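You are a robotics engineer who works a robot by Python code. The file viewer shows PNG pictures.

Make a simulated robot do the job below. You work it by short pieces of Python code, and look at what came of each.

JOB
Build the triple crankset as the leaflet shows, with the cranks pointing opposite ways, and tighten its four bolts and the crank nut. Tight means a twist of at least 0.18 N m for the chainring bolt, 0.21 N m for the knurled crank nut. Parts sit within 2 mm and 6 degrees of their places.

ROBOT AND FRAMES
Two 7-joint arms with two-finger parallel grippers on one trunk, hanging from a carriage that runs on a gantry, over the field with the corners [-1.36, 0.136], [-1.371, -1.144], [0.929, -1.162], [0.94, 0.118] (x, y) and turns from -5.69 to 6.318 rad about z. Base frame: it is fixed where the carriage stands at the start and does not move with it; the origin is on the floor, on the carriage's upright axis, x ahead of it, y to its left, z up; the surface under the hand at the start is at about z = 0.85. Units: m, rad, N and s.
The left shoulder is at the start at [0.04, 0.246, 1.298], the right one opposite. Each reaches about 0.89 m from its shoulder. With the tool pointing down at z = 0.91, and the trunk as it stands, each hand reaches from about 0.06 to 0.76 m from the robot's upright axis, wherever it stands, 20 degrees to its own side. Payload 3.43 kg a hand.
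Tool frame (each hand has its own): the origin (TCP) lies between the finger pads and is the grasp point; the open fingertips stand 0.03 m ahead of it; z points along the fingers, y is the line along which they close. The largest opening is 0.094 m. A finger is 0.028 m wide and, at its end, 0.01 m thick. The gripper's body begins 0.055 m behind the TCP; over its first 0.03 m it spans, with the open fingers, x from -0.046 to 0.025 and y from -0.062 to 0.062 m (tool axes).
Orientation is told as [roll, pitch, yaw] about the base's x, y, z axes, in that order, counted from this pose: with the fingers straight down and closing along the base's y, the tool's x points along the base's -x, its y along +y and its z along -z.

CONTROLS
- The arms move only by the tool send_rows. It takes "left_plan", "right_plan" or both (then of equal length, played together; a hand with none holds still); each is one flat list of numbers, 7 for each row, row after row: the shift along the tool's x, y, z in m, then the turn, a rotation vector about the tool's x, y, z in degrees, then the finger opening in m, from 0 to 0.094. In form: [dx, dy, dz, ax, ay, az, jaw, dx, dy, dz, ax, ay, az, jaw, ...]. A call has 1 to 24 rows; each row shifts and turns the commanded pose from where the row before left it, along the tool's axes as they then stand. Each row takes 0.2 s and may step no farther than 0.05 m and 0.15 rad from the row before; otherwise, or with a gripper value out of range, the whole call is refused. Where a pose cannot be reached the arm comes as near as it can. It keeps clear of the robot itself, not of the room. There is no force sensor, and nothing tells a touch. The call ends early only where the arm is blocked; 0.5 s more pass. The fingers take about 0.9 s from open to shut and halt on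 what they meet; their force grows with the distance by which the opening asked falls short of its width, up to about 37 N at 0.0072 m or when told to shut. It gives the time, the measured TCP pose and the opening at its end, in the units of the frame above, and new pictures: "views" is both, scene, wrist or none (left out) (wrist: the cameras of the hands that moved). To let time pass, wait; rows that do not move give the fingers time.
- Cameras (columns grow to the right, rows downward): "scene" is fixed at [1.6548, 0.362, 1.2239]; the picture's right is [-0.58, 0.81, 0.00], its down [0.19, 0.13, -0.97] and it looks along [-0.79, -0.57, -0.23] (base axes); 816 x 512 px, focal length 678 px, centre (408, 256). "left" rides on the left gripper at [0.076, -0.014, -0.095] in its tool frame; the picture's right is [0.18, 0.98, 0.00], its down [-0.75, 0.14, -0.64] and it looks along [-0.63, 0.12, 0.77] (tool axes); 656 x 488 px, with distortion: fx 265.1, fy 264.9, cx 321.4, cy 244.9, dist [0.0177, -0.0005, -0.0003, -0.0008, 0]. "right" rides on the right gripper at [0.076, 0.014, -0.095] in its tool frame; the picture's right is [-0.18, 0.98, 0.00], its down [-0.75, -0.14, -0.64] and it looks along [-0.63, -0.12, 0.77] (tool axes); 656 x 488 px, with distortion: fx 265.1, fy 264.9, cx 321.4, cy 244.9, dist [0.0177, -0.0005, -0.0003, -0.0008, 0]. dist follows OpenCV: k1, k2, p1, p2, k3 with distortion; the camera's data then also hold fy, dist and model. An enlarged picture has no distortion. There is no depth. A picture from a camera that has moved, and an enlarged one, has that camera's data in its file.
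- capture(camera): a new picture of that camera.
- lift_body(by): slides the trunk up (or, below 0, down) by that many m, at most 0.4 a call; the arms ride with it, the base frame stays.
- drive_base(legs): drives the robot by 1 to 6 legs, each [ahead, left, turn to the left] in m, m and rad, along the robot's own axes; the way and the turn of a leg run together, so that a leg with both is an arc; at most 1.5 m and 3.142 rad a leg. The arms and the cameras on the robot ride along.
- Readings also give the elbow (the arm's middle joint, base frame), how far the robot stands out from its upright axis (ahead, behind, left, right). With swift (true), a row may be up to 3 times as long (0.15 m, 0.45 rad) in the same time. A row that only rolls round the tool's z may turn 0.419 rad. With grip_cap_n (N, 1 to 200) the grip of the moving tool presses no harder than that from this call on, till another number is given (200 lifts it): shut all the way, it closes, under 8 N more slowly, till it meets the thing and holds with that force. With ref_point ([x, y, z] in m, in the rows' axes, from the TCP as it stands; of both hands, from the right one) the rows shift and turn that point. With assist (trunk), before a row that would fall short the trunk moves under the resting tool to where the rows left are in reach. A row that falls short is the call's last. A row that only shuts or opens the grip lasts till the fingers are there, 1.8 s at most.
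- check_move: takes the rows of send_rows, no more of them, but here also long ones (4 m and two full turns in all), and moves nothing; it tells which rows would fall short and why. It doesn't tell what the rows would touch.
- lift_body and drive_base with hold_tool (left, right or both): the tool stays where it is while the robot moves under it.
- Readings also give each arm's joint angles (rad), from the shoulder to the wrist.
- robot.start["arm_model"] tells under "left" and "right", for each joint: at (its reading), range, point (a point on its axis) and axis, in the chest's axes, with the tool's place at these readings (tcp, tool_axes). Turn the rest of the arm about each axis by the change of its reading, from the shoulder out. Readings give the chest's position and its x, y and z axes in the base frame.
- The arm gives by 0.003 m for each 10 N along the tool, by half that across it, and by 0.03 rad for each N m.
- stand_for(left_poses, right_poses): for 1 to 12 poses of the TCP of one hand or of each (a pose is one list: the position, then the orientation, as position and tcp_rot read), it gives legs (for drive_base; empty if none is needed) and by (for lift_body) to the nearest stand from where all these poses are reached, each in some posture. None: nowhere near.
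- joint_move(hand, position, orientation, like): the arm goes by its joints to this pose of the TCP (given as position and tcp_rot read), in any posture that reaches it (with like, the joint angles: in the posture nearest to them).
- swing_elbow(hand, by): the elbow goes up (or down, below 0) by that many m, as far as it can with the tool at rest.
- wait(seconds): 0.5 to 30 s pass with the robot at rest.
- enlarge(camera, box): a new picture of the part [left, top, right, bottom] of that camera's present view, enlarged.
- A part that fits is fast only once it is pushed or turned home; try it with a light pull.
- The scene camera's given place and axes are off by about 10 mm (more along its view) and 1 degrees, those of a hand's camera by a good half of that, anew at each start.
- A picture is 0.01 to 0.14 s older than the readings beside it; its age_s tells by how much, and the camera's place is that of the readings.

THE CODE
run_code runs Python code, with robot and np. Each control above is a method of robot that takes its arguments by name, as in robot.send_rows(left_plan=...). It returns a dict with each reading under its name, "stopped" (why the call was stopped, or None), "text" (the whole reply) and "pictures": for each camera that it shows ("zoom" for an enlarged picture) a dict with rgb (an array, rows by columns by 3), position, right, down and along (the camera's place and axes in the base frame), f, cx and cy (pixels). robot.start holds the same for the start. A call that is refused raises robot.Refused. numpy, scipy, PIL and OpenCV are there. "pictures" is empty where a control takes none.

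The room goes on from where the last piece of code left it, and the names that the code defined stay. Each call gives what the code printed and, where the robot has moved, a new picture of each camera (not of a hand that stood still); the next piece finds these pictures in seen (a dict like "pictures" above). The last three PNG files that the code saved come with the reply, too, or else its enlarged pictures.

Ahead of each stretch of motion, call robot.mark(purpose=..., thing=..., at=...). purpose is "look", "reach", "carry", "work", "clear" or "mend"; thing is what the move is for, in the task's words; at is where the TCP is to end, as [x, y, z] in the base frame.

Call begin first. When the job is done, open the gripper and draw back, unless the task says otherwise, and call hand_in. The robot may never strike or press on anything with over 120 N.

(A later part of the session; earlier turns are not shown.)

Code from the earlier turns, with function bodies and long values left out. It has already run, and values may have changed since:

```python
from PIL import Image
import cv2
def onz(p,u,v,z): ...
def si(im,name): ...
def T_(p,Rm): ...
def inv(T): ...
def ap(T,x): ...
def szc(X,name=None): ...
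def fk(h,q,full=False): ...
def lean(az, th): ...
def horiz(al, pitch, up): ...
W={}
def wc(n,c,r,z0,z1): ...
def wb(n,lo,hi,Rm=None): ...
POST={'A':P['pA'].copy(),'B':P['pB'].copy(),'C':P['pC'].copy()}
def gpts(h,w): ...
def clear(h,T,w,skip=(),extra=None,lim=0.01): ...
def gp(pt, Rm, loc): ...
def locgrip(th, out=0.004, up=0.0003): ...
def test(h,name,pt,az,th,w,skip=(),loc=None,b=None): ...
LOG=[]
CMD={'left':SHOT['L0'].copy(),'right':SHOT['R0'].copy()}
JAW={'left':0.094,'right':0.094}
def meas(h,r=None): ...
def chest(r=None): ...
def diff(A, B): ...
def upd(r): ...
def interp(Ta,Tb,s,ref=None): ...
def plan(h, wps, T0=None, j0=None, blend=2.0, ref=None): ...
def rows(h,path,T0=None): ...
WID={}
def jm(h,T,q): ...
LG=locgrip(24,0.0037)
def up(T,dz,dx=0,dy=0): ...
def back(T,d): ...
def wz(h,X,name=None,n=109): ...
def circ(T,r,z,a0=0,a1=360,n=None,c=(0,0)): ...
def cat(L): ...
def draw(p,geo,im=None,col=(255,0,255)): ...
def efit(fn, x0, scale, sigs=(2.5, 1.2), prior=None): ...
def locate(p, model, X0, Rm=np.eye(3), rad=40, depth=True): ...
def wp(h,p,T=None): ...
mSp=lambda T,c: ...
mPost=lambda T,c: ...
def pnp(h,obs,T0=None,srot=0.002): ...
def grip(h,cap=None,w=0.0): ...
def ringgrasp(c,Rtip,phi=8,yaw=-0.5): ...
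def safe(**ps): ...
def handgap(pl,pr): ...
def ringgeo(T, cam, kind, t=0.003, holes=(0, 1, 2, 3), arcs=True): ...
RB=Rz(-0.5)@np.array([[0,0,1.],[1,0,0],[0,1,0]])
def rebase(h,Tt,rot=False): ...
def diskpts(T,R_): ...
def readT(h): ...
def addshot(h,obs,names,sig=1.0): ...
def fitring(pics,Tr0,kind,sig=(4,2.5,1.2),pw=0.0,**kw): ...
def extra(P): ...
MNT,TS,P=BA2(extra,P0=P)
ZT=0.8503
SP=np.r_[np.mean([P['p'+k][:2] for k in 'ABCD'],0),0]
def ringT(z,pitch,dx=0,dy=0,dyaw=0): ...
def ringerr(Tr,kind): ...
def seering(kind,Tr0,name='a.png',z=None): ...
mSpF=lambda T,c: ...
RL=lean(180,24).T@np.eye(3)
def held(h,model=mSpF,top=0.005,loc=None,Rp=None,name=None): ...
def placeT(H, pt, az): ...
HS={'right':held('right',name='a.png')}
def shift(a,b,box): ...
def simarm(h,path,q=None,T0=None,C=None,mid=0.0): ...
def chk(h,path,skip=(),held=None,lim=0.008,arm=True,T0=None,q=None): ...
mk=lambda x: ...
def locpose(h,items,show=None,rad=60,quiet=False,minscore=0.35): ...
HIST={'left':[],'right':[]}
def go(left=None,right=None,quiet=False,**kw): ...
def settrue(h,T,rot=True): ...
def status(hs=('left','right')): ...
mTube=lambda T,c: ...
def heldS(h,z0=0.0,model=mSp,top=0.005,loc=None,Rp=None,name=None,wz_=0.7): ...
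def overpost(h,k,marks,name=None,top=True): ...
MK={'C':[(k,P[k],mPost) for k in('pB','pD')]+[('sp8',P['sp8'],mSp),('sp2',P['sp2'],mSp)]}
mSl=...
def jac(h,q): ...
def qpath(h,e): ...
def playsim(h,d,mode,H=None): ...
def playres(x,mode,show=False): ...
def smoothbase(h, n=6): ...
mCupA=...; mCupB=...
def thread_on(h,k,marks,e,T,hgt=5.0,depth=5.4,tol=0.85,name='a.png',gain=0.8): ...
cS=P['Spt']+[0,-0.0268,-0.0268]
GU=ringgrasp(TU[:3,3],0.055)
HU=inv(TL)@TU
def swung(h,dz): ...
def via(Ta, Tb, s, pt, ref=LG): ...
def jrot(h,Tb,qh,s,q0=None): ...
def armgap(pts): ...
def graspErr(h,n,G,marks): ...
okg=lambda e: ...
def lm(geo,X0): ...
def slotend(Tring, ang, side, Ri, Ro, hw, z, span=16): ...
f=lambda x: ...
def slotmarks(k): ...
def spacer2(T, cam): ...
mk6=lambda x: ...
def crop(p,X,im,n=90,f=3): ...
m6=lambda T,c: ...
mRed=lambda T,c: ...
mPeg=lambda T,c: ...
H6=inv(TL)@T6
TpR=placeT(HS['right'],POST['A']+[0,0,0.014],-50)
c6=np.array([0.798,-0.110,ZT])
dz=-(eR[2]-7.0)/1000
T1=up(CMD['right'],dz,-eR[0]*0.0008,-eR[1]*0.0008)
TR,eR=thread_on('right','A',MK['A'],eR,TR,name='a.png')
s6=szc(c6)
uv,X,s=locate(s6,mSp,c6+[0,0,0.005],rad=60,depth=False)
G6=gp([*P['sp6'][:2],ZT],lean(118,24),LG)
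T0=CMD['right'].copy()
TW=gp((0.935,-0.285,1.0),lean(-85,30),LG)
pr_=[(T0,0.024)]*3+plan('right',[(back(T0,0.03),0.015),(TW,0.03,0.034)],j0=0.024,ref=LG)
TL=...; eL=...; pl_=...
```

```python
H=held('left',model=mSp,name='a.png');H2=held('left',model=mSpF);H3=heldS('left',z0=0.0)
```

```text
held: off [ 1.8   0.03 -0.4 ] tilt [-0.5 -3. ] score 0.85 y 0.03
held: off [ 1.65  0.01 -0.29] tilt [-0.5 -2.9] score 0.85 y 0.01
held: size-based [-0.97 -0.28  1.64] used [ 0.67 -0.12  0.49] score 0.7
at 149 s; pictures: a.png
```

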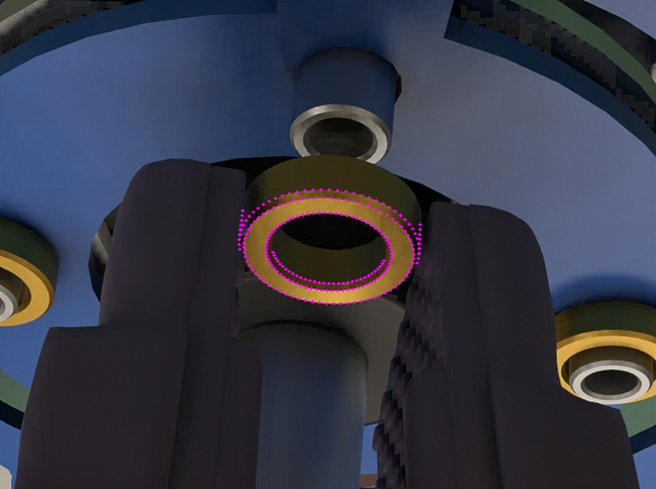

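```python
HS['left']=T_(LG+RL@np.array([0.0016,0,0.0049]),RL)
HIST['left'][-1]['true']=TL.copy();eL=(ap(TL,HS['left'][:3,3])-POST['C'])*1000;print(eL)
TL,eL=thread_on('left','C',MK['C'],eL,TL,name='a.png')
```

```text
[ 0.0294 -0.3294 12.9675]
res [0.13 0.04 0.05 0.05 0.04 0.11] true-cmd [-0.2  -1.89  1.11  0.14 -0.07  0.05] true-read [0.34 0.03 1.12]
left held top - post C [-0.2  -1.95  8.11]
res [0.13 0.05 0.01 0.02 0.07 0.1 ] true-cmd [ 1.42  0.64  1.05  0.15 -0.09  0.05] true-read [ 1.26 -0.7   0.71]
left held top - post C [1.39 0.26 8.05]
res [0.14 0.07 0.03 0.02 0.02 0.09] true-cmd [-0.52  0.82 -0.55  0.16 -0.1   0.08] true-read [1.77 0.32 0.78]
left held top - post C [-0.24  0.88  6.45]
res [0.11 0.03 0.02 0.06 0.07 0.1 ] true-cmd [-0.25 -0.62  0.08  0.16 -0.24  0.06] true-read [ 0.06 -0.33  0.74]
left held top - post C [-0.3  -0.19 -0.31]
at 153 s; pictures: scene, left, a.png
```

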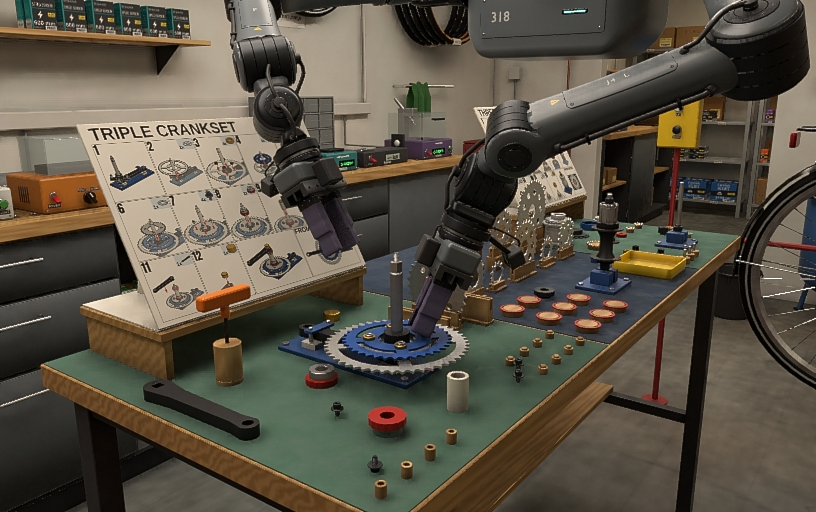

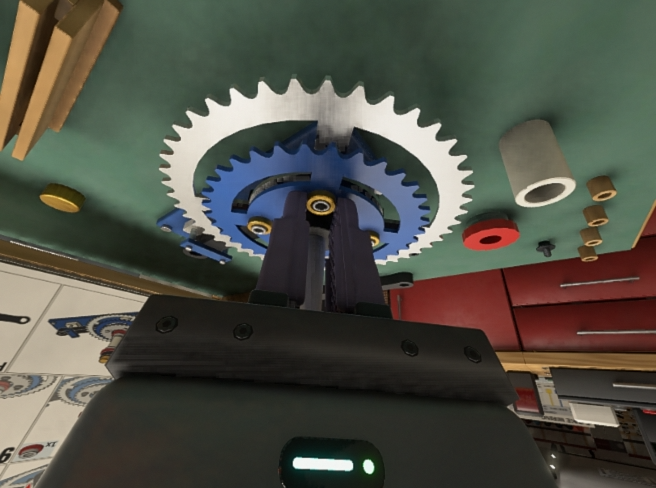

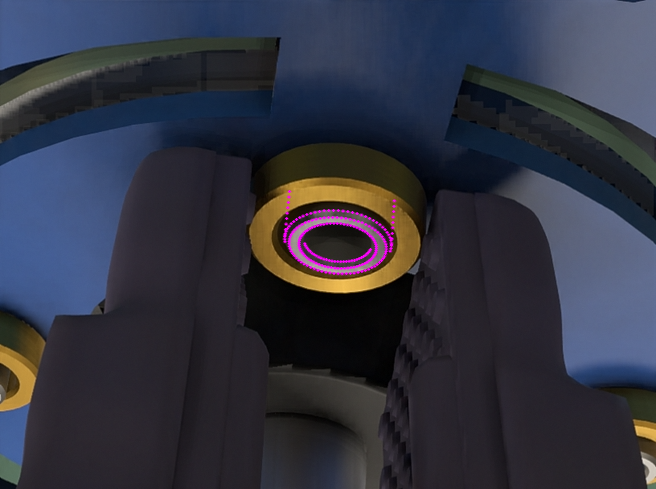

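```python
def findlog(h,e):
    for i,(r_,c_) in enumerate(LOG):
        if r_[h+'_joint angles'] is e['q'] or (r_[h+'_joint angles']==e['q'] and np.allclose(interp(meas(h,r_),chest(r_)@fk(h,r_[h+'_joint angles']),0.5),e['read'])):return i
rowsD=[]
for h in('left','right'):
    for a_,b_ in zip(HIST[h][:-1],HIST[h][1:]):
        if a_['true'] is None or b_['true'] is None:continue
        mv=diff(b_['raw0'],b_['path'][-1][0])
        if np.linalg.norm(mv[:3])>30:continue
        ia,ib=findlog(h,a_),findlog(h,b_)
        ea=diff(a_['path'][-1][0],a_['true'])[:3];eb=diff(b_['path'][-1][0],b_['true'])[:3]
        na=diff(a_['true'],meas(h,LOG[ia][0]))[:3];nb=diff(b_['true'],meas(h,LOG[ib][0]))[:3]
        fa=diff(a_['true'],chest(LOG[ia][0])@fk(h,a_['q']))[:3];fb=diff(b_['true'],chest(LOG[ib][0])@fk(h,b_['q']))[:3]
        rowsD.append((h,eb-ea,na,nb,fa,fb,ea,mv[:3]));print(h,'move',mv[:3].round(1),'de',(eb-ea).round(1),'n0',na.round(1),'n1',nb.round(1),'f0',fa.round(1),'f1',fb.round(1))
Y=np.array([r_[1] for r_ in rowsD]);print('rms de',Y.std(0))
for j,nm in((2,'n0'),(3,'n1'),(4,'f0'),(5,'f1'),(7,'move')):
    X=np.array([r_[j] for r_ in rowsD]);print(nm,'mean',X.mean(0).round(2),'sd',X.std(0).round(2),'corr',np.corrcoef((X-X.mean(0)).ravel(),(Y-Y.mean(0)).ravel())[0,1].round(2))
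si(np.zeros((8,8,3),np.uint8),'a.png')
```

```text
left move [-3.3  0.2 -6.6] de [-0.2  0.4 -0.8] n0 [ 0.1 -0.5 -0. ] n1 [-0.5 -0.2 -1.3] f0 [-1.6 -0.6 -0.3] f1 [-0.7 -0.4  0.2]
left move [-0.  -0.  -7.2] de [ 0.7 -0.7 -0.1] n0 [-0.5 -0.2 -1.3] n1 [-0.5  0.1 -0. ] f0 [-0.7 -0.4  0.2] f1 [-0.5  0.1 -0.8]
left move [  1.6  -0.7 -17.7] de [ 0.4  0.  -0.5] n0 [ 0.   0.3 -0.4] n1 [-0.3  0.6 -0.3] f0 [-1.8 -0.4  0.9] f1 [-1.1  1.2  1. ]
left move [-1.8 -0.5 -6.9] de [-1.1 -1.1  1. ] n0 [-0.1  0.5 -1.5] n1 [-0.2  0.4 -0.9] f0 [-1.7 -0.6 -0.3] f1 [-1.6 -0.9 -0. ]
left move [ 0.5  0.8 -1. ] de [0.8 0.2 0.3] n0 [-0.2  0.4 -0.9] n1 [-1.7 -0.6 -1.3] f0 [-1.6 -0.9 -0. ] f1 [-0.8 -1.4  0.4]
left move [-0.3 -0.  -7.7] de [-0.4  0.6  0.5] n0 [-1.7 -0.6 -1.3] n1 [-0.5 -0.6 -1.8] f0 [-0.8 -1.4  0.4] f1 [-0.7 -0.9  0.3]
left move [ 0.5 -0.2 -2.5] de [0.5 1.3 0.3] n0 [-1.2 -0.7 -0.1] n1 [-0.6  1.  -0.5] f0 [ 0.1 -0.1 -0.2] f1 [-0.8 -0.5 -1. ]
left move [  0.3   1.8 -22.1] de [-1.   0.1  0.1] n0 [-1.2  0.7 -0.3] n1 [-2.  -0.1 -0.4] f0 [-0.3  1.4 -0.1] f1 [-1.1  0.5 -0.5]
left move [-0.  -1.7 -7.3] de [ 0.7 -1.3 -0.5] n0 [-0.5  0.5 -0.2] n1 [-0.   0.2 -0.9] f0 [-1.   0.2 -0.7] f1 [-0.3 -0.3  0.7]
left move [-0.6  0.7  0. ] de [0.3 0.8 0. ] n0 [-0.   0.2 -0.9] n1 [-0.4 -1.   0.1] f0 [-0.3 -0.3  0.7] f1 [-0.9  0.  -1.3]
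left move [-0.2 -0.3 -7. ] de [-0.4 -0.7  0.9] n0 [-0.4 -1.   0.1] n1 [-0.8 -1.  -1.3] f0 [-0.9  0.  -1.3] f1 [-0.1 -0.4 -0.7]
left move [ -1.9 -12.2 -24.6] de [ 1.5 -1.6 -1.8] n0 [-0.1 -0.5 -2. ] n1 [ 0.7  0.5 -1.1] f0 [-2.5  0.4 -0.5] f1 [-1.3  0.6 -0.1]
left move [-1.2  1.4  1.2] de [ 0.1  0.  -0.4] n0 [ 0.7  0.5 -1.1] n1 [-0.9  1.5 -0.9] f0 [-1.3  0.6 -0.1] f1 [-2.   1.  -0.2]
left move [  0.8   2.3 -12.8] de [1.2 0.8 0.5] n0 [ 0.6 -0.  -0.9] n1 [-0.2 -0.4  0.6] f0 [ 1.7  0.8 -0.7] f1 [ 0.4 -0.6 -0.1]
left move [-0.   0.3 -6. ] de [-0.2 -1.9  1.1] n0 [ 0.  -0.2 -0.1] n1 [ 0.8 -0.  -1.2] f0 [-0.4 -1.1 -0.2] f1 [-1.5 -0.  -1. ]
left move [ 0.2  1.6 -1.1] de [1.4 0.6 1. ] n0 [ 0.8 -0.  -1.2] n1 [-1.   0.2 -0.5] f0 [-1.5 -0.  -1. ] f1 [-1.6  1.2 -0.9]
left move [-1.1 -0.2 -1. ] de [-0.5  0.8 -0.6] n0 [-1.   0.2 -0.5] n1 [-2. -1. -1.] f0 [-1.6  1.2 -0.9] f1 [-1.5  0.3 -0.6]
left move [ 0.1 -0.4 -6.8] de [-0.2 -0.6  0.1] n0 [-2. -1. -1.] n1 [ 0.5 -0.7 -1.1] f0 [-1.5  0.3 -0.6] f1 [-0.6  1.4 -0.4]
right move [-0.   0.  -6.5] de [-0.2  0.6 -1. ] n0 [-0.2  1.  -0.7] n1 [-1.6  1.2 -0.6] f0 [-0.   0.2 -0.2] f1 [-1.   0.6 -0.2]
right move [  2.4   0.7 -18.4] de [ 1.1  1.5 -0.2] n0 [-0.2 -0.1 -1.1] n1 [-0.1 -0.2 -0. ] f0 [-0.6 -0.5 -0.5] f1 [-0.4 -0.7  0.2]
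right move [-1.2 -1.5  0.4] de [ 0.9 -0.  -0.3] n0 [-0.1 -0.2 -0. ] n1 [-0.7  1.2  0.5] f0 [-0.4 -0.7  0.2] f1 [ 0.3 -1.6 -0.4]
right move [ 0.   0.7 -6.2] de [-0.7  1.2  1. ] n0 [-1.2 -0.2  0.2] n1 [-0.2  0.4 -0. ] f0 [-2.6  1.6  1.3] f1 [-0.9  0.4  0.5]
right move [ 0.6 -1.  -2.5] de [-0.2  0.1 -1.2] n0 [-0.2  0.4 -0. ] n1 [-0.1 -1.  -0.7] f0 [-0.9  0.4  0.5] f1 [-2.   0.4 -0.4]
right move [ 0.2 -0.1 -5.5] de [ 0.5 -0.7  0.8] n0 [-0.1 -1.  -0.7] n1 [ 0.4 -0.2  0.2] f0 [-2.   0.4 -0.4] f1 [-1.1  0.4  0.2]
right move [  6.5   8.6 -22.3] de [-1.4  0.8  1.2] n0 [-0.1  0.1 -0.7] n1 [ 0.6  0.1 -0.3] f0 [-0.   0.8  0. ] f1 [-0.2 -0.8 -0.4]
right move [-0.4  0.5 -5.7] de [-0.9  0.1  1.1] n0 [ 0.4  0.  -0. ] n1 [-0.7  0.2 -0.6] f0 [-0.7 -0.4 -0. ] f1 [-0.7 -0.3 -0.2]
right move [ 0.4  0.  -8.5] de [0.9 0.2 0.3] n0 [-0.7  0.2 -0.6] n1 [-1.6 -0.1 -0.5] f0 [-0.7 -0.3 -0.2] f1 [ 0.7 -0.5 -0.6]
right move [ -0.8  -1.  -20.5] de [-0.8  0.3 -0.5] n0 [-0.4 -0.1 -0.5] n1 [-0.1  0.  -0.3] f0 [-1.8  1.7  0.7] f1 [-1.7  0.7  0.3]
right move [ 0.3  0.8 -7.8] de [-0.3  0.6 -1.8] n0 [-0.5  0.7 -0. ] n1 [ 0.2 -0.4 -1. ] f0 [ 0.1  0.4 -0.9] f1 [ 0.6  0.5 -0.4]
right move [ 0.2 -0.2 -5.6] de [ 0.3 -0.1  0.9] n0 [ 0.2 -0.4 -1. ] n1 [ 0.4 -0.5  0.3] f0 [ 0.6  0.5 -0.4] f1 [-0.4  0.4 -0.8]
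rms de [0.7686 0.8281 0.8278]
n0 mean [-0.33 -0.04 -0.63] sd [0.64 0.51 0.54] corr 0.17
n1 mean [-0.43 -0.02 -0.58] sd [0.75 0.65 0.58] corr 0.05
f0 mean [-0.89  0.11 -0.15] sd [0.92 0.76 0.58] corr 0.1
f1 mean [-0.79  0.01 -0.24] sd [0.7  0.75 0.54] corr -0.02
move mean [ 0.06  0.02 -8.21] sd [1.59 2.88 7.11] corr 0.17
at 153 s; pictures: a.png
```

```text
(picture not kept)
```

```python
import inspect
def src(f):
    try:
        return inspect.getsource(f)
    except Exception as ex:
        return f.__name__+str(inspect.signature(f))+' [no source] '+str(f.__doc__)
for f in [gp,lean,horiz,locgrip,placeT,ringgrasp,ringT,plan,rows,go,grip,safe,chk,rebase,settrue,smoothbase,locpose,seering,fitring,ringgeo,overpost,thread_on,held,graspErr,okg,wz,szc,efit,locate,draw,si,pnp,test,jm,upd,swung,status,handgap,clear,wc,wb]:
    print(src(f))
print(LG, RL, RB, cS)
print(WID,JAW)
print({k:v for k,v in P.items()})
```

```text
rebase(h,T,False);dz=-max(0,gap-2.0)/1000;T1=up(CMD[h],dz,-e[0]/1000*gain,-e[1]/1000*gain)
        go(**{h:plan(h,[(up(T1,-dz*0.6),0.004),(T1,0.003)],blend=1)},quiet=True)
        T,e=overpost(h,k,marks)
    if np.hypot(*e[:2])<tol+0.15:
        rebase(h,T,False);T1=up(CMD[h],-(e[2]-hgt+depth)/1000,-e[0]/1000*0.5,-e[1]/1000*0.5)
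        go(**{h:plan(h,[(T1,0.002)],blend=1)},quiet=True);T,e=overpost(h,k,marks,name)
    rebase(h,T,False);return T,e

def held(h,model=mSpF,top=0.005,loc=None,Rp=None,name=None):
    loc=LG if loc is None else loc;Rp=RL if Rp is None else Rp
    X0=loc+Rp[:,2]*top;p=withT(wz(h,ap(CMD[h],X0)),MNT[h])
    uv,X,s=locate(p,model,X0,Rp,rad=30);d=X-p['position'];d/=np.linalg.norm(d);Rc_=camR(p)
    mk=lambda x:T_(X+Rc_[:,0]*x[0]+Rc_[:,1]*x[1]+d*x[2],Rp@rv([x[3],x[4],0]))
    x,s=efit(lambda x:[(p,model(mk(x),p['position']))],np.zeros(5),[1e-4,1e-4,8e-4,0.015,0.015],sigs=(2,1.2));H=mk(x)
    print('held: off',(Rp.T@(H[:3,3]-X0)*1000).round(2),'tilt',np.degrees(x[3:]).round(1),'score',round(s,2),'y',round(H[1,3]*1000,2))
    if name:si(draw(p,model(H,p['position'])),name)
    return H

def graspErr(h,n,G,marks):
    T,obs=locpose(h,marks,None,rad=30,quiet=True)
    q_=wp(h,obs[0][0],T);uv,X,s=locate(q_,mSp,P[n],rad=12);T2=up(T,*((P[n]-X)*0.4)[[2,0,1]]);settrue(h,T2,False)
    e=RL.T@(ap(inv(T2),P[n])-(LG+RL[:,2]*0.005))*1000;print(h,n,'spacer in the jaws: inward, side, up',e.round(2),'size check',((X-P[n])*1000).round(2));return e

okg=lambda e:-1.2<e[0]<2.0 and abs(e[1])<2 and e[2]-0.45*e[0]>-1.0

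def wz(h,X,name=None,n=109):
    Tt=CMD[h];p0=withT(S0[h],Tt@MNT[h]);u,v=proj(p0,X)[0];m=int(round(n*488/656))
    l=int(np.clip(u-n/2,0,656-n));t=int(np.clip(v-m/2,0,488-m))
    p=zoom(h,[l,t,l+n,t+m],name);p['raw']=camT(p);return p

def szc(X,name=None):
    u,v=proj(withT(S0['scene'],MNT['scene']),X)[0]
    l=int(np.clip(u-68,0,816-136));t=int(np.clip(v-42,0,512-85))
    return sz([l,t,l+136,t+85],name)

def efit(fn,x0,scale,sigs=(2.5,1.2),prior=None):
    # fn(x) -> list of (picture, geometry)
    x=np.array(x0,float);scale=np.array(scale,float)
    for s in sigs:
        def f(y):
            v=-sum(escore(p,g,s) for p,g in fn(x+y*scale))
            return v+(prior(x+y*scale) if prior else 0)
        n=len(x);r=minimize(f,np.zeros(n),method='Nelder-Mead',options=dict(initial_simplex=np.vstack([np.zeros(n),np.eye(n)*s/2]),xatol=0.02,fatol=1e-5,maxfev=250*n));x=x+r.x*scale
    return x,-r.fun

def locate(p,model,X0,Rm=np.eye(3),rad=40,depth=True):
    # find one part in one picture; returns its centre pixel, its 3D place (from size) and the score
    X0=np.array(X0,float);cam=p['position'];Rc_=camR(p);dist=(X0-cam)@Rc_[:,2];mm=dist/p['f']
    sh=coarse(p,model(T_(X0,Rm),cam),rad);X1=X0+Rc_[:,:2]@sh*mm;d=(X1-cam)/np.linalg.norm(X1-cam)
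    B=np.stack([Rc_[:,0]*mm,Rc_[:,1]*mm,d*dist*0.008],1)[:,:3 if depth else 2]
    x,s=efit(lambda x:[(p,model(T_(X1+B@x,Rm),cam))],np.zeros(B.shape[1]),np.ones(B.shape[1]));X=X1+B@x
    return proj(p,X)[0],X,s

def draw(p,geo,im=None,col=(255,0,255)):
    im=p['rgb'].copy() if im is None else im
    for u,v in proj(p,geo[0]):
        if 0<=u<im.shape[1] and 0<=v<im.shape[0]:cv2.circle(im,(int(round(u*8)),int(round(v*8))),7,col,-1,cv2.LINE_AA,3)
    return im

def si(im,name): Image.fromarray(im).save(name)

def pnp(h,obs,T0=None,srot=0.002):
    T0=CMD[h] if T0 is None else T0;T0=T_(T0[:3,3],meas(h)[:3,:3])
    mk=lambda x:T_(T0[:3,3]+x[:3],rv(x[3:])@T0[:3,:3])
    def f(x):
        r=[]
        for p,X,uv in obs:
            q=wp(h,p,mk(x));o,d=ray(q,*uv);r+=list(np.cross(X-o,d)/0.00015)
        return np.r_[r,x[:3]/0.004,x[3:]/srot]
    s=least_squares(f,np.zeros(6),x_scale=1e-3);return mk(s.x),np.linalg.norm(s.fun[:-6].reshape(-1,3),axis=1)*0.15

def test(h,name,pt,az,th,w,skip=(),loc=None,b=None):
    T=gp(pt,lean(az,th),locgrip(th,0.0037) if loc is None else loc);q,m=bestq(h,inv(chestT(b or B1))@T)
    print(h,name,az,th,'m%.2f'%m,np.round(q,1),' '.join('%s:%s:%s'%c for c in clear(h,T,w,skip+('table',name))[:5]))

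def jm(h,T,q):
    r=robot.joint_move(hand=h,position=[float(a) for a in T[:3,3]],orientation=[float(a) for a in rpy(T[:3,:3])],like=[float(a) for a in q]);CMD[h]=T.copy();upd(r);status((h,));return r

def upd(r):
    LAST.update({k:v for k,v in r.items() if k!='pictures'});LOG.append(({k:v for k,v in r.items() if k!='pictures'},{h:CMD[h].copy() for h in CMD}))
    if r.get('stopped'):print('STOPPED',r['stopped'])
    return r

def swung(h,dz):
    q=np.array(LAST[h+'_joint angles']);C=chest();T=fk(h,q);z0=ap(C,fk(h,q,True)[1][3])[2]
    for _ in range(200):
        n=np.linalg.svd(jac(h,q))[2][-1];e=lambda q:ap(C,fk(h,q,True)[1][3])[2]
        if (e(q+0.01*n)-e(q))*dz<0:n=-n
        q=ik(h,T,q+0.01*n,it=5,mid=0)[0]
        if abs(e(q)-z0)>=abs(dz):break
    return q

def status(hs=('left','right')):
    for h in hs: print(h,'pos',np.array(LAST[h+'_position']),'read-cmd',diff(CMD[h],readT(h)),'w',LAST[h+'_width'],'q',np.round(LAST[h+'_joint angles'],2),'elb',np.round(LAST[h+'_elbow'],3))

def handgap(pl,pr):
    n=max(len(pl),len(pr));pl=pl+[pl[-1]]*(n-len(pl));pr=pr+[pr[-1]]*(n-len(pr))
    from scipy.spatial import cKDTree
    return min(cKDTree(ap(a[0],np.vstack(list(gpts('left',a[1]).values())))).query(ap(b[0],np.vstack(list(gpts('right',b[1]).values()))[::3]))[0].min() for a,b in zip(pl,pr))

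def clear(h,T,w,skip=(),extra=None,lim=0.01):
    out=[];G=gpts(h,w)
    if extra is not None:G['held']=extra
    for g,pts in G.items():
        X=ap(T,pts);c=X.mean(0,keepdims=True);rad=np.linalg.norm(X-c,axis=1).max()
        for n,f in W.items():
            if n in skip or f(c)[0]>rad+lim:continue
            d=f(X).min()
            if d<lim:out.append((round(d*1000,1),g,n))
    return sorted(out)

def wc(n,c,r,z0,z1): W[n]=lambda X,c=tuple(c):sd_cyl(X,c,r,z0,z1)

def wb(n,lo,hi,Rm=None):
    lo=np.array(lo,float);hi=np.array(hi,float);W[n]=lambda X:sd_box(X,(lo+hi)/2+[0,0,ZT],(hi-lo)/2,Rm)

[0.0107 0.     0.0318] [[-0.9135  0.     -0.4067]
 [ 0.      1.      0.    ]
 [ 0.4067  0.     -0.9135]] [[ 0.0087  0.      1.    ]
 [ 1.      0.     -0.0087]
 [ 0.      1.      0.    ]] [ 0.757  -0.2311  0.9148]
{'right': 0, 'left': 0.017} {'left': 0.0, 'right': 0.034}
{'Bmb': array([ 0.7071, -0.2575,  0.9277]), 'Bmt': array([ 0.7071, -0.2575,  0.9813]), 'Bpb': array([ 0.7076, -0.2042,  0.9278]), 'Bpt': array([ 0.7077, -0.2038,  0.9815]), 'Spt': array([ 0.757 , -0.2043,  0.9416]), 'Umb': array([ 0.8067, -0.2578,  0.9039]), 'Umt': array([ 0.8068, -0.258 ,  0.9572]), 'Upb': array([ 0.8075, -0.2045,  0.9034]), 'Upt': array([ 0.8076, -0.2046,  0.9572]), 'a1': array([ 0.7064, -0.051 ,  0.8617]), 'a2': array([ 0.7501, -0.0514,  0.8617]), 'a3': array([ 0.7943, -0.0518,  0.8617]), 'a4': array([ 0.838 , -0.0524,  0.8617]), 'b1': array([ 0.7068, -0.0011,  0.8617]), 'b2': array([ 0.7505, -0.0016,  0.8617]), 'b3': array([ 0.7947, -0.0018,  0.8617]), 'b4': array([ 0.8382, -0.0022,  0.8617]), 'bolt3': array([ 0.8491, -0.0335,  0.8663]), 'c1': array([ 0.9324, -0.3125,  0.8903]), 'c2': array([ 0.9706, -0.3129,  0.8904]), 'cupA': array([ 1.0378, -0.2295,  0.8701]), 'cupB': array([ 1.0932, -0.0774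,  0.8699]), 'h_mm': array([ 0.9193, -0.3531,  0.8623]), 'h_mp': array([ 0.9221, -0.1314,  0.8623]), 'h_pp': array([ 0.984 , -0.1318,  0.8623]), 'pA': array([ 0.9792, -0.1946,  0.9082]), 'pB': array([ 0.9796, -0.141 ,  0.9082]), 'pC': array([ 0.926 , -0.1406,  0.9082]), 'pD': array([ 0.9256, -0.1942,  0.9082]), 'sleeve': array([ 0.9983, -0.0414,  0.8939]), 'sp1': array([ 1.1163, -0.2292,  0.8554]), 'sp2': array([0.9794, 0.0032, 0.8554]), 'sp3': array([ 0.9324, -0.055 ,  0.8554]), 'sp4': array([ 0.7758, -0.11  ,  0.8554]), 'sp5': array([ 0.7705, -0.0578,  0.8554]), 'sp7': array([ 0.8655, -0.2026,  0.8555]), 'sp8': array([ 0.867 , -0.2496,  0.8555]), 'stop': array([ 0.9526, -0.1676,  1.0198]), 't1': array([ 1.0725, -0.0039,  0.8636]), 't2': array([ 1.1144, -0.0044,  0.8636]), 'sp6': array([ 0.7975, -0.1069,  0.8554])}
at 153 s; pictures: none, as the robot has not moved
```

```python
ps=robot.capture(camera='scene')['pictures']['scene'];pl=robot.capture(camera='left')['pictures']['left'];pr=robot.capture(camera='right')['pictures']['right']
si(ps['rgb'],'a.png');si(np.hstack([pl['rgb'],pr['rgb']]),'b.png')
z1=szc(cS);z2=szc([SP[0],SP[1],0.91]);si(np.hstack([z1['rgb'],z2['rgb']]),'c.png')
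status()
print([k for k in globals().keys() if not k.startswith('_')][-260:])
```

```text
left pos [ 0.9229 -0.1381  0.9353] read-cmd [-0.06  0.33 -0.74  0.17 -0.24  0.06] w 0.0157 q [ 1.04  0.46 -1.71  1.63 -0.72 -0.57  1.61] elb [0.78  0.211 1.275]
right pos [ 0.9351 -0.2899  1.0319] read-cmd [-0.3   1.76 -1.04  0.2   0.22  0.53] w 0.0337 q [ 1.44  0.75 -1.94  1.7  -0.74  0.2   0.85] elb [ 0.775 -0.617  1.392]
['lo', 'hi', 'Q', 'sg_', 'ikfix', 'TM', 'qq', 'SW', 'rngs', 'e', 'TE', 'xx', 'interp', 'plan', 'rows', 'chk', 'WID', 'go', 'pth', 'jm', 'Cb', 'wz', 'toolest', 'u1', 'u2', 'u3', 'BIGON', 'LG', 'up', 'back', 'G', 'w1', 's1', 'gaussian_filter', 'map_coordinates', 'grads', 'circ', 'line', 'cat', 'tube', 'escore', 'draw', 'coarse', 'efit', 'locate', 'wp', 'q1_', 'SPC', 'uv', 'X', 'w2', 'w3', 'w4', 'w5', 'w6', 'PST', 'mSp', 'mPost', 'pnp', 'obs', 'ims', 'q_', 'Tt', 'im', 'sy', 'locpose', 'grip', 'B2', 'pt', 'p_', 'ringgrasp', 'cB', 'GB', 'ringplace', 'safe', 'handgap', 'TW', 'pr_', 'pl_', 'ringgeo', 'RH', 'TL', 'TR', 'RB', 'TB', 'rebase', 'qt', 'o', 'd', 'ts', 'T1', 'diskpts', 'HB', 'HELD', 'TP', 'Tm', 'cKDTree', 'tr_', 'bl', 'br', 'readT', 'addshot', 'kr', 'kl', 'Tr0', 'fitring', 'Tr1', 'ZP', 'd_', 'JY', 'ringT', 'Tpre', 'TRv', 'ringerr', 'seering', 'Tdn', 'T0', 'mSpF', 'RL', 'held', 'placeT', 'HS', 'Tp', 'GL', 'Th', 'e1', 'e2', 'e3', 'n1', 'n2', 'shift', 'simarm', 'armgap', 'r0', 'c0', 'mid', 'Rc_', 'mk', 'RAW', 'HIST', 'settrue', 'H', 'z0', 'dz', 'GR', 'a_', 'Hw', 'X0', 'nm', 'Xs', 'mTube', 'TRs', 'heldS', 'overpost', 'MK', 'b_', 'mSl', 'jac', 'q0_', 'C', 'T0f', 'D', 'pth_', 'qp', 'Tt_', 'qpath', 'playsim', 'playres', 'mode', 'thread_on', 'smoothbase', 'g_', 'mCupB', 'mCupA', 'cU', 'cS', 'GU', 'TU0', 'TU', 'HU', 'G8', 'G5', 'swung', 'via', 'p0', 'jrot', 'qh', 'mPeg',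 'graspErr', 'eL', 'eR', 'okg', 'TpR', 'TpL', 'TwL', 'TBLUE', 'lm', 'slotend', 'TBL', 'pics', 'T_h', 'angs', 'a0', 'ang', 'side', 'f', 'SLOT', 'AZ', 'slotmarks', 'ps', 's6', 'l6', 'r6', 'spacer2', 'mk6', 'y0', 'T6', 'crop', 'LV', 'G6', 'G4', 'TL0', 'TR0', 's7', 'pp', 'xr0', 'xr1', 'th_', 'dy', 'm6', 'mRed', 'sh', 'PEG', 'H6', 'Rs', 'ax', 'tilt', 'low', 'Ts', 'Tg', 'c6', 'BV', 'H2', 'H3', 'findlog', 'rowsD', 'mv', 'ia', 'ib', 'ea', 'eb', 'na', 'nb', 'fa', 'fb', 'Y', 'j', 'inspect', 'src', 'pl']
at 153 s; pictures: a.png, b.png, c.png
```

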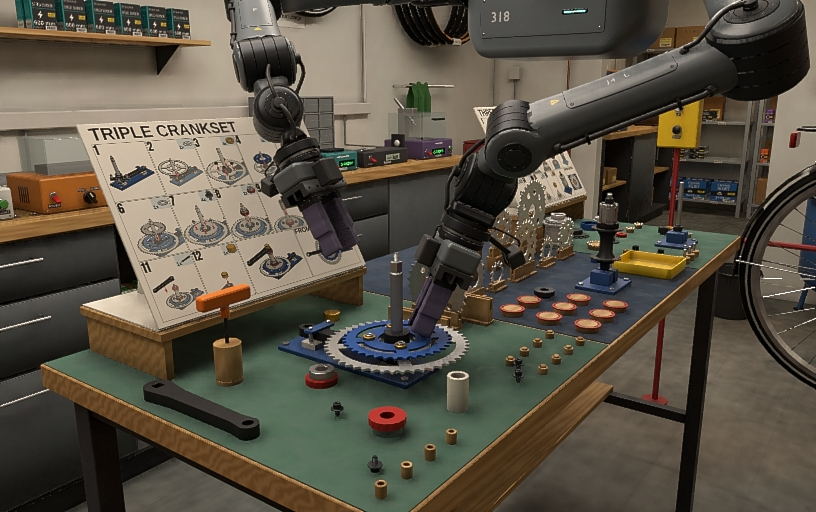

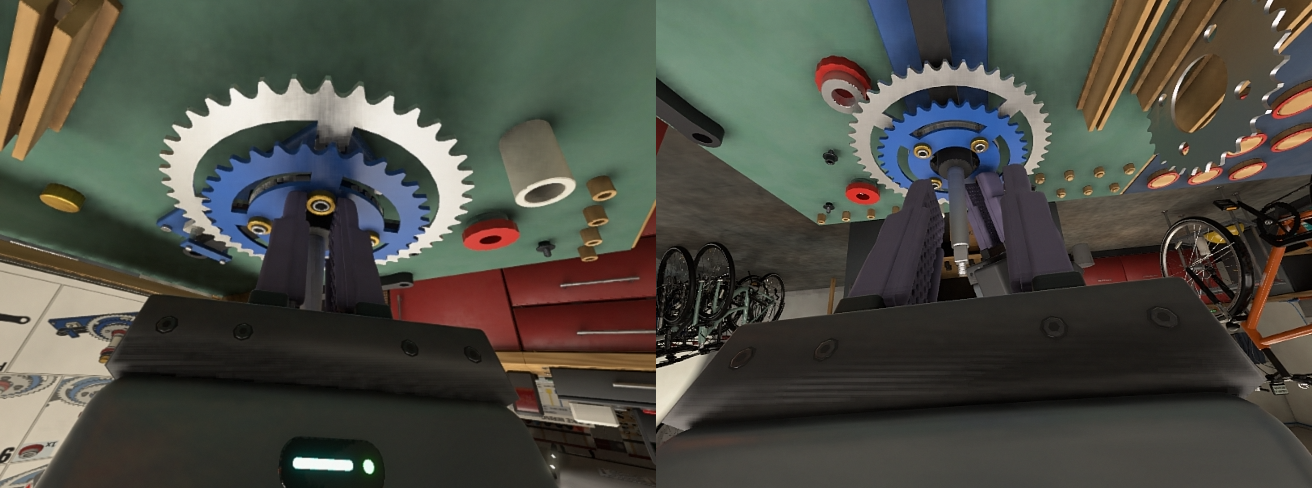

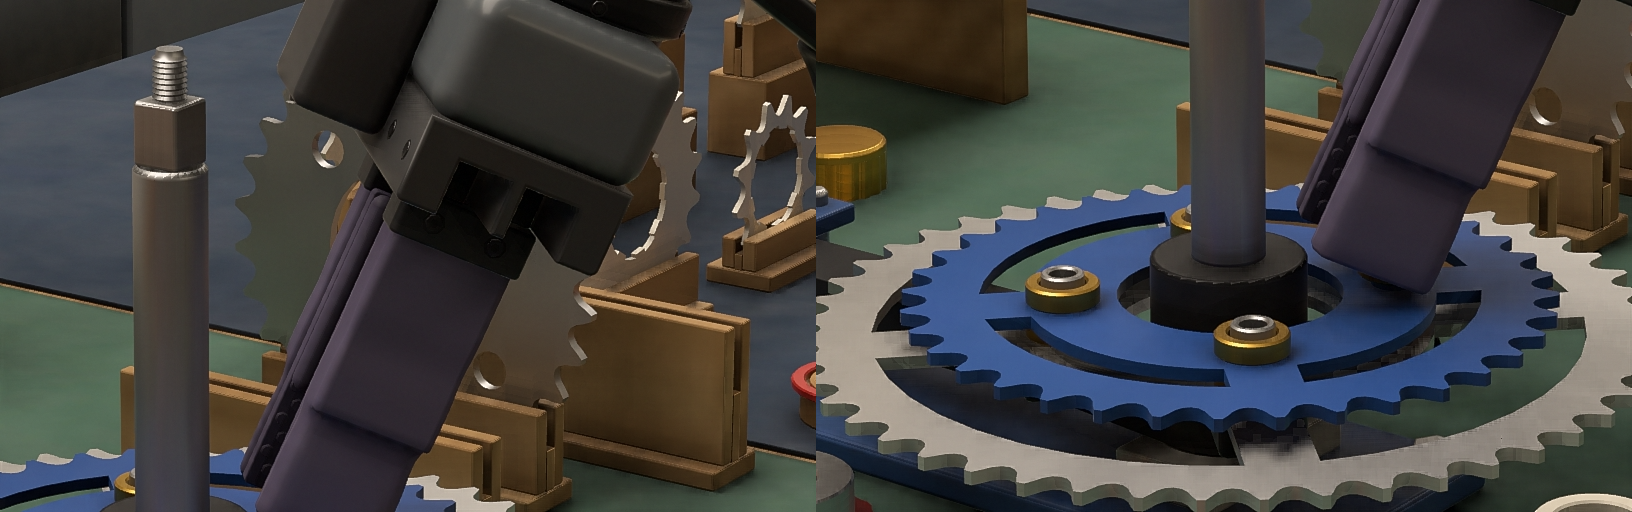

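```python
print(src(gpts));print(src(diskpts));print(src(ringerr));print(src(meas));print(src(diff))
print('blue grasp',GU[:3,3],'HU',HU.round(4))
TRv,obs=locpose('right',[('pA',POST['A'],mPost),('pD',POST['D'],mPost),('pB',POST['B'],mPost),('cupA',P['cupA'],mCupA),('cupB',P['cupB'],mCupB)]+slotmarks('A')+slotmarks('D'),'a.png',rad=40)
wS=wp('right',wz('right',cS,n=218),TRv)
TS0=T_(cS,RB);TS1,sc_=fitring([wS],TS0,'small',pw=0.002);print(sc_,diff(TS0,TS1))
si(draw(wS,ringgeo(TS0,wS['position'],'small')),'b.png')
GS=ringgrasp(cS,0.049)
T1=back(CMD['left'],0.03)
pth=[(CMD['left'].copy(),0.024)]*3+plan('left',[(T1,0.02,0.024),(up(T1,0.045,-0.03,0.0),0.04),(back(GS,0.03),0.042,0.02)],j0=0.024)
print(chk('left',pth,skip=('postC','blueon')),handgap(pth,[(CMD['right'],0.034)]),safe(left=pth))
```

```text
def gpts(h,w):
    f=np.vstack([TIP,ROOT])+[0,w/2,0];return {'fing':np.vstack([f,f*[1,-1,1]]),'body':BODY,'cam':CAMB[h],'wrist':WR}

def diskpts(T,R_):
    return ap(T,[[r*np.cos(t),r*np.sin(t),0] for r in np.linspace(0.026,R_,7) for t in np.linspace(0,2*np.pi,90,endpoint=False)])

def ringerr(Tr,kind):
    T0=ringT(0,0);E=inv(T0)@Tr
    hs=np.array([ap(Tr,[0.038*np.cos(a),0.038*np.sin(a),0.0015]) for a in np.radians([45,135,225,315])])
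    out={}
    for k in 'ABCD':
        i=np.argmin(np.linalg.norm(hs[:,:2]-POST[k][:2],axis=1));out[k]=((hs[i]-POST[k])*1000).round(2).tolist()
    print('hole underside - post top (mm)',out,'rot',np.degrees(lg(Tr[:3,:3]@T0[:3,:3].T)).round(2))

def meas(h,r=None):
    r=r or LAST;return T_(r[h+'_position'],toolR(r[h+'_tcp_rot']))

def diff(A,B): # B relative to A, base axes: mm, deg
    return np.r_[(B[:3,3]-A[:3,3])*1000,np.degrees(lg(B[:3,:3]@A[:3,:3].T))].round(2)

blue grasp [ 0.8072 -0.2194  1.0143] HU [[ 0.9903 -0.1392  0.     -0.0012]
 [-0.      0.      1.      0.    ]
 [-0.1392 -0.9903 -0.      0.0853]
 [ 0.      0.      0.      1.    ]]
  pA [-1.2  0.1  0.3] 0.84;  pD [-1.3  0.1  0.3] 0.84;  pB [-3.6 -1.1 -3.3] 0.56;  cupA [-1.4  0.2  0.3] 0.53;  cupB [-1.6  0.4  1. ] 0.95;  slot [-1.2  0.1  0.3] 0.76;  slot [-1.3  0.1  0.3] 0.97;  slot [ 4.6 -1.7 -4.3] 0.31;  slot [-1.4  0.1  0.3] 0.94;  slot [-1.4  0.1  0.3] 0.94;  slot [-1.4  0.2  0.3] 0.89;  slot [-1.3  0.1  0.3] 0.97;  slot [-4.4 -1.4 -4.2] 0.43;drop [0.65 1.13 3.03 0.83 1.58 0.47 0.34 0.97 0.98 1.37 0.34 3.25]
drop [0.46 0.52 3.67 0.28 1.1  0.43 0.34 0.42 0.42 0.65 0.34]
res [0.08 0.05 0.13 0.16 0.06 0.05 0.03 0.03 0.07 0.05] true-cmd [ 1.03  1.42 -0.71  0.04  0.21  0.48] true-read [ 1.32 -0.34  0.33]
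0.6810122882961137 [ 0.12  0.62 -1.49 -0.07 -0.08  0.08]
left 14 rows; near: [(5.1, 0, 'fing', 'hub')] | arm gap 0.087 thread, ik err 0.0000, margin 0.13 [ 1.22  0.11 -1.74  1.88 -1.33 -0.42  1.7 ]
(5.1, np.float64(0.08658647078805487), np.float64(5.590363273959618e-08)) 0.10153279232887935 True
at 153 s; pictures: scene, b.png
```

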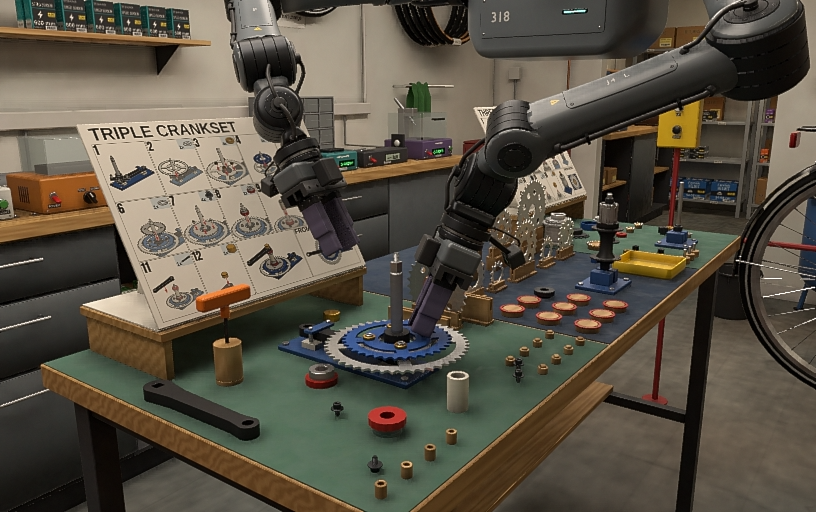

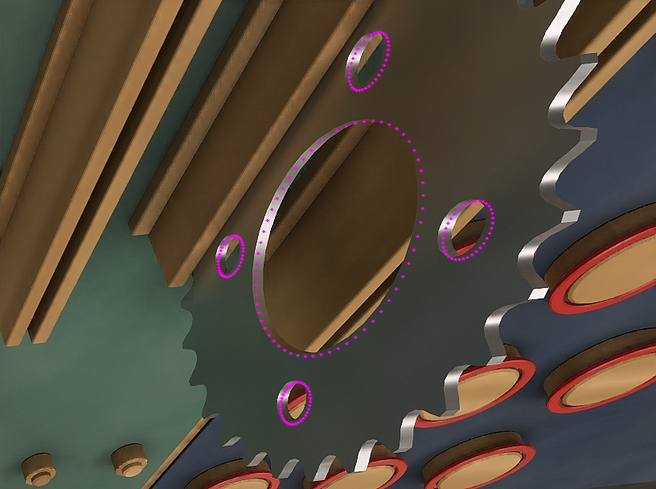

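```python
robot.mark(purpose='clear',thing='spacer',at=[float(v) for v in T1[:3,3]])
go(left=[(CMD['left'].copy(),0.024)]*3,quiet=True);WID['left']=0
robot.mark(purpose='reach',thing='small chainring',at=[float(v) for v in GS[:3,3]])
go(left=pth[3:])
TL=readT('left')
wS=wp('right',wz('right',cS,n=218),TRv);lS=wp('left',wz('left',cS,n=260),TL);sS=szc(cS)
TS1,sc_=fitring([wS,sS],TS0,'small');print(sc_,diff(TS0,TS1))
si(np.hstack([draw(p,ringgeo(TS1,p['position'],'small'))[:488] for p in(sS,wS,lS)]),'a.png')
si(np.hstack([szc([SP[0],SP[1],0.905])['rgb'][:488],wz('right',[SP[0],SP[1],0.905])['rgb'][:488]]),'b.png')
```

```text
left pos [ 0.7587 -0.2173  1.0213] read-cmd [ 1.68 -1.01 -1.64  0.24  0.02  0.06] w 0.0199 q [ 1.32  0.09 -1.84  1.89 -1.23 -0.35  1.74] elb [0.838 0.086 1.345]
1.133016233794331 [ 1.1   0.38 -0.64 -0.    0.19  0.11]
at 157 s; pictures: scene, left, b.png
```

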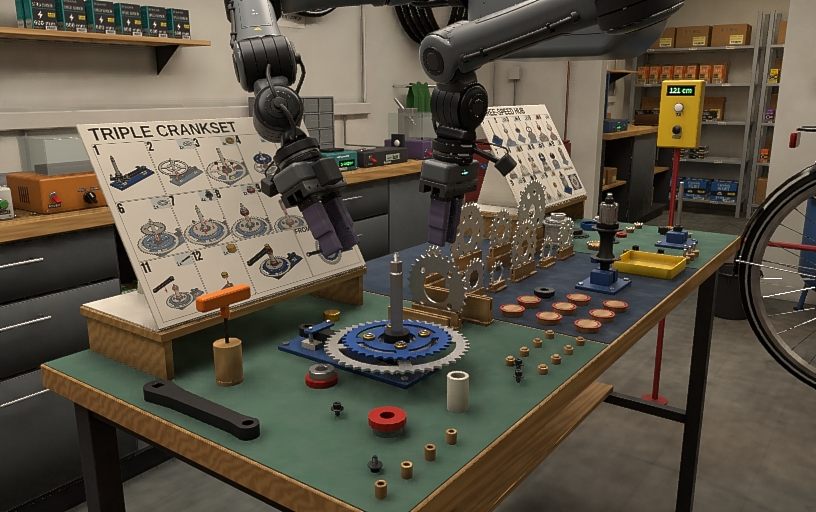

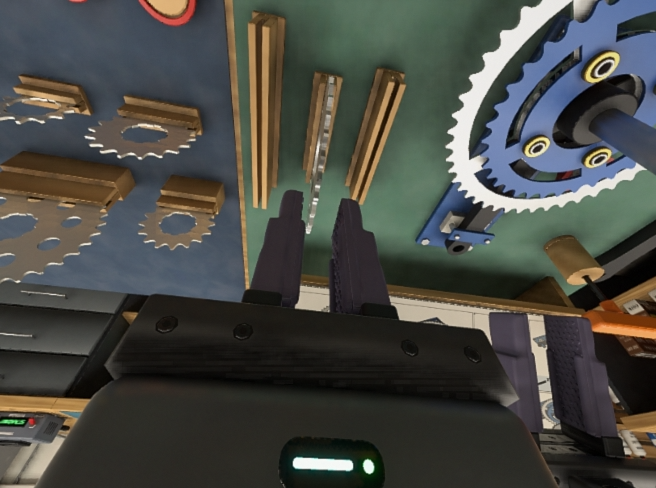

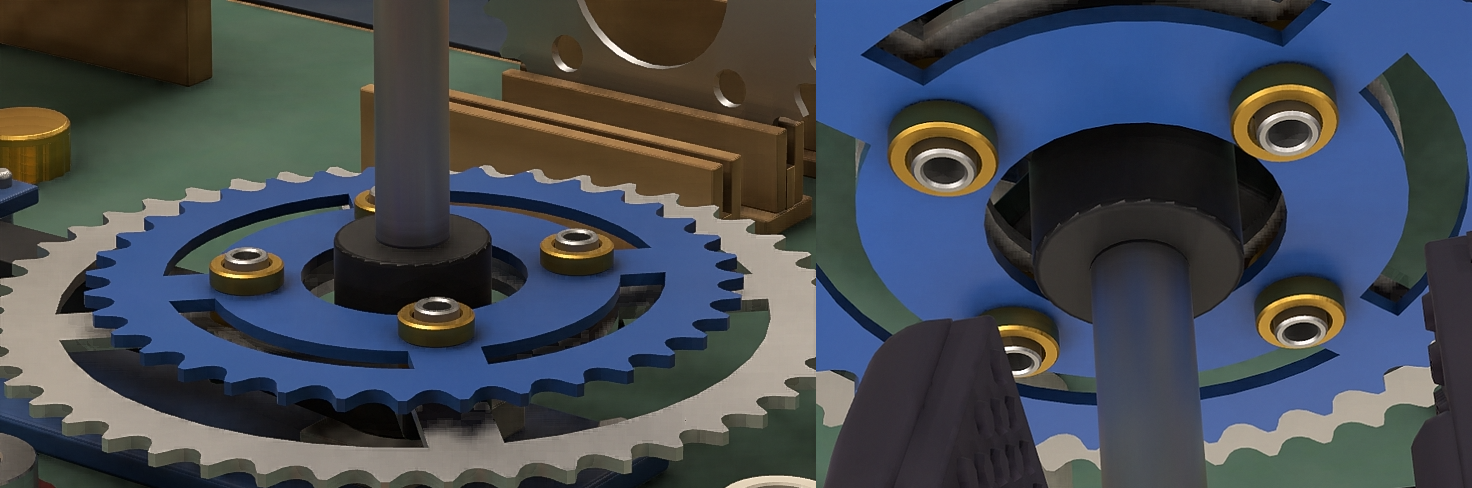

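```python
TLt,obs=locpose('left',[('pC',POST['C'],mPost),('pD',POST['D'],mPost),('pA',POST['A'],mPost)]+slotmarks('D'),None,rad=50)
lS=wp('left',wz('left',cS+[0,0.01,0.02],n=200),TLt)
im=np.hstack([draw(p,cat([ringgeo(TS1,p['position'],'small'),circ(TS1,0.06,0.0015,n=120),circ(TS1,0.06,-0.0015,n=120)]))[:488] for p in(sS,wS,lS)])
si(im,'d.png')
print('ring in tool',ap(inv(TLt),TS1[:3,3]))
```

```text
pC [-1.2  0.1 -0.3] 0.94;  pD [-1.2 -0.  -0.1] 0.89;  pA [-1.2  0.  -0.2] 0.89;  slot [-1.5 -0.1 -0.1] 0.94;  slot [-1.3 -0.  -0.2] 1.0;  slot [-1.3 -0.  -0.2] 0.98;  slot [-1.1  0.2 -0.4] 0.97;res [0.05 0.09 0.07 0.14 0.05 0.03 0.08] true-cmd [ 2.59 -0.7  -1.31  0.25  0.02  0.03] true-read [0.91 0.31 0.33]
ring in tool [ 0.0005 -0.0015  0.1082]
at 157 s; pictures: none, as the robot has not moved
```

```python
def si(im,name):
    if im.shape[1]>1900:im=cv2.resize(im,None,fx=1900/im.shape[1],fy=1900/im.shape[1],interpolation=cv2.INTER_AREA)
    Image.fromarray(im).save(name)
si(im,'d.png')
```

```text
at 157 s; pictures: d.png
```

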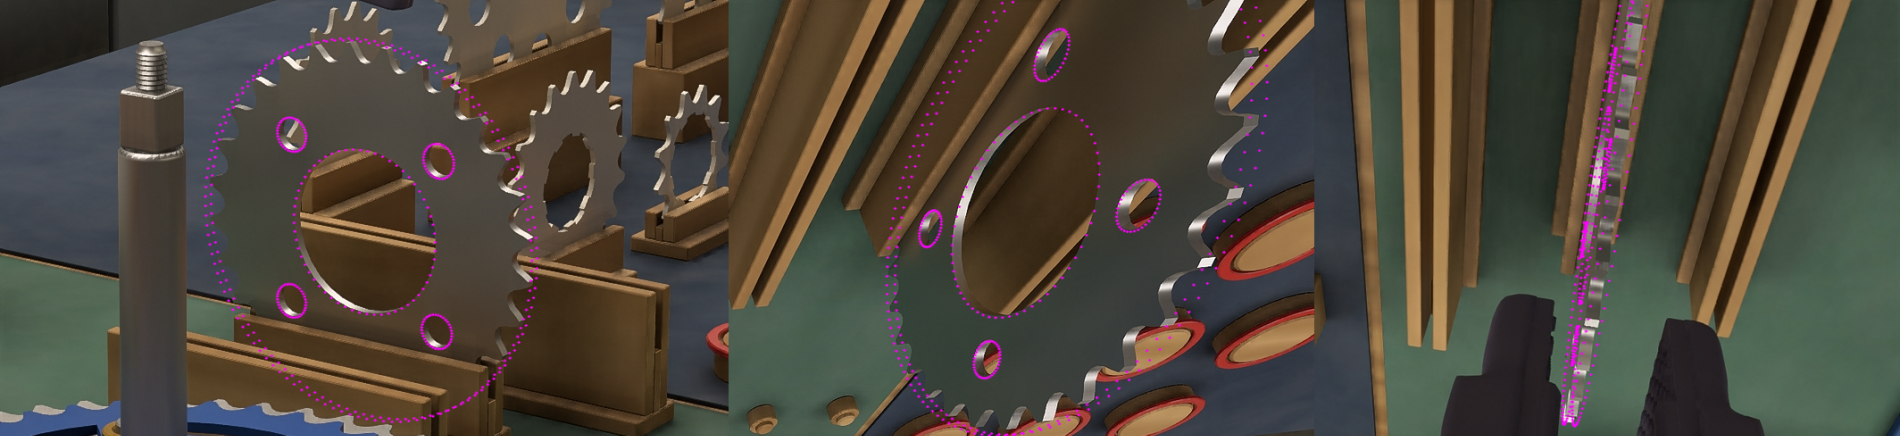

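```python
settrue('left',TLt,False)
cS=TS1[:3,3].copy();GS=ringgrasp(cS,0.044)
W.pop('ring_small',None)
pth=plan('left',[(GS,0.018,0.016)],blend=1.5)
print(chk('left',pth))
go(left=pth);
print('ring in tool',ap(inv(readT('left')),cS))
si(np.hstack([szc(cS+[0,0,0.02])['rgb'][:488],wz('left',cS+[0,0.01,0.04],n=160)['rgb']]),'a.png')
```

```text
left 4 rows; near: [] | arm gap 0.143 cogs, ik err 0.0000, margin 0.25 [ 1.27  0.07 -1.89  1.81 -1.16 -0.39  1.67]
(99, np.float64(0.1427269371867153), np.float64(4.032401845158576e-08))
left pos [ 0.7542 -0.2199  0.9877] read-cmd [-4.09  0.77  0.31  0.38  0.03  0.04] w 0.0161 q [ 1.26  0.07 -1.89  1.82 -1.18 -0.4   1.69] elb [0.83  0.08  1.325]
ring in tool [-0.0012  0.0041  0.0744]
Traceback (most recent call last):
  File "code125", line 8, in <module>
    si(np.hstack([szc(cS+[0,0,0.02])['rgb'][:488],wz('left',cS+[0,0.01,0.04],n=160)['rgb']]),'a.png')
       ~~~~~~~~~^^^^^^^^^^^^^^^^^^^^^^^^^^^^^^^^^^^^^^^^^^^^^^^^^^^^^^^^^^^^^^^^^^^^^^^^^^^^
ValueError: all the input array dimensions except for the concatenation axis must match exactly, but along dimension 0, the array at index 0 has size 488 and the array at index 1 has size 489
at 159 s; pictures: scene, left, 622_zoom.png, 623_zoom.png
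```

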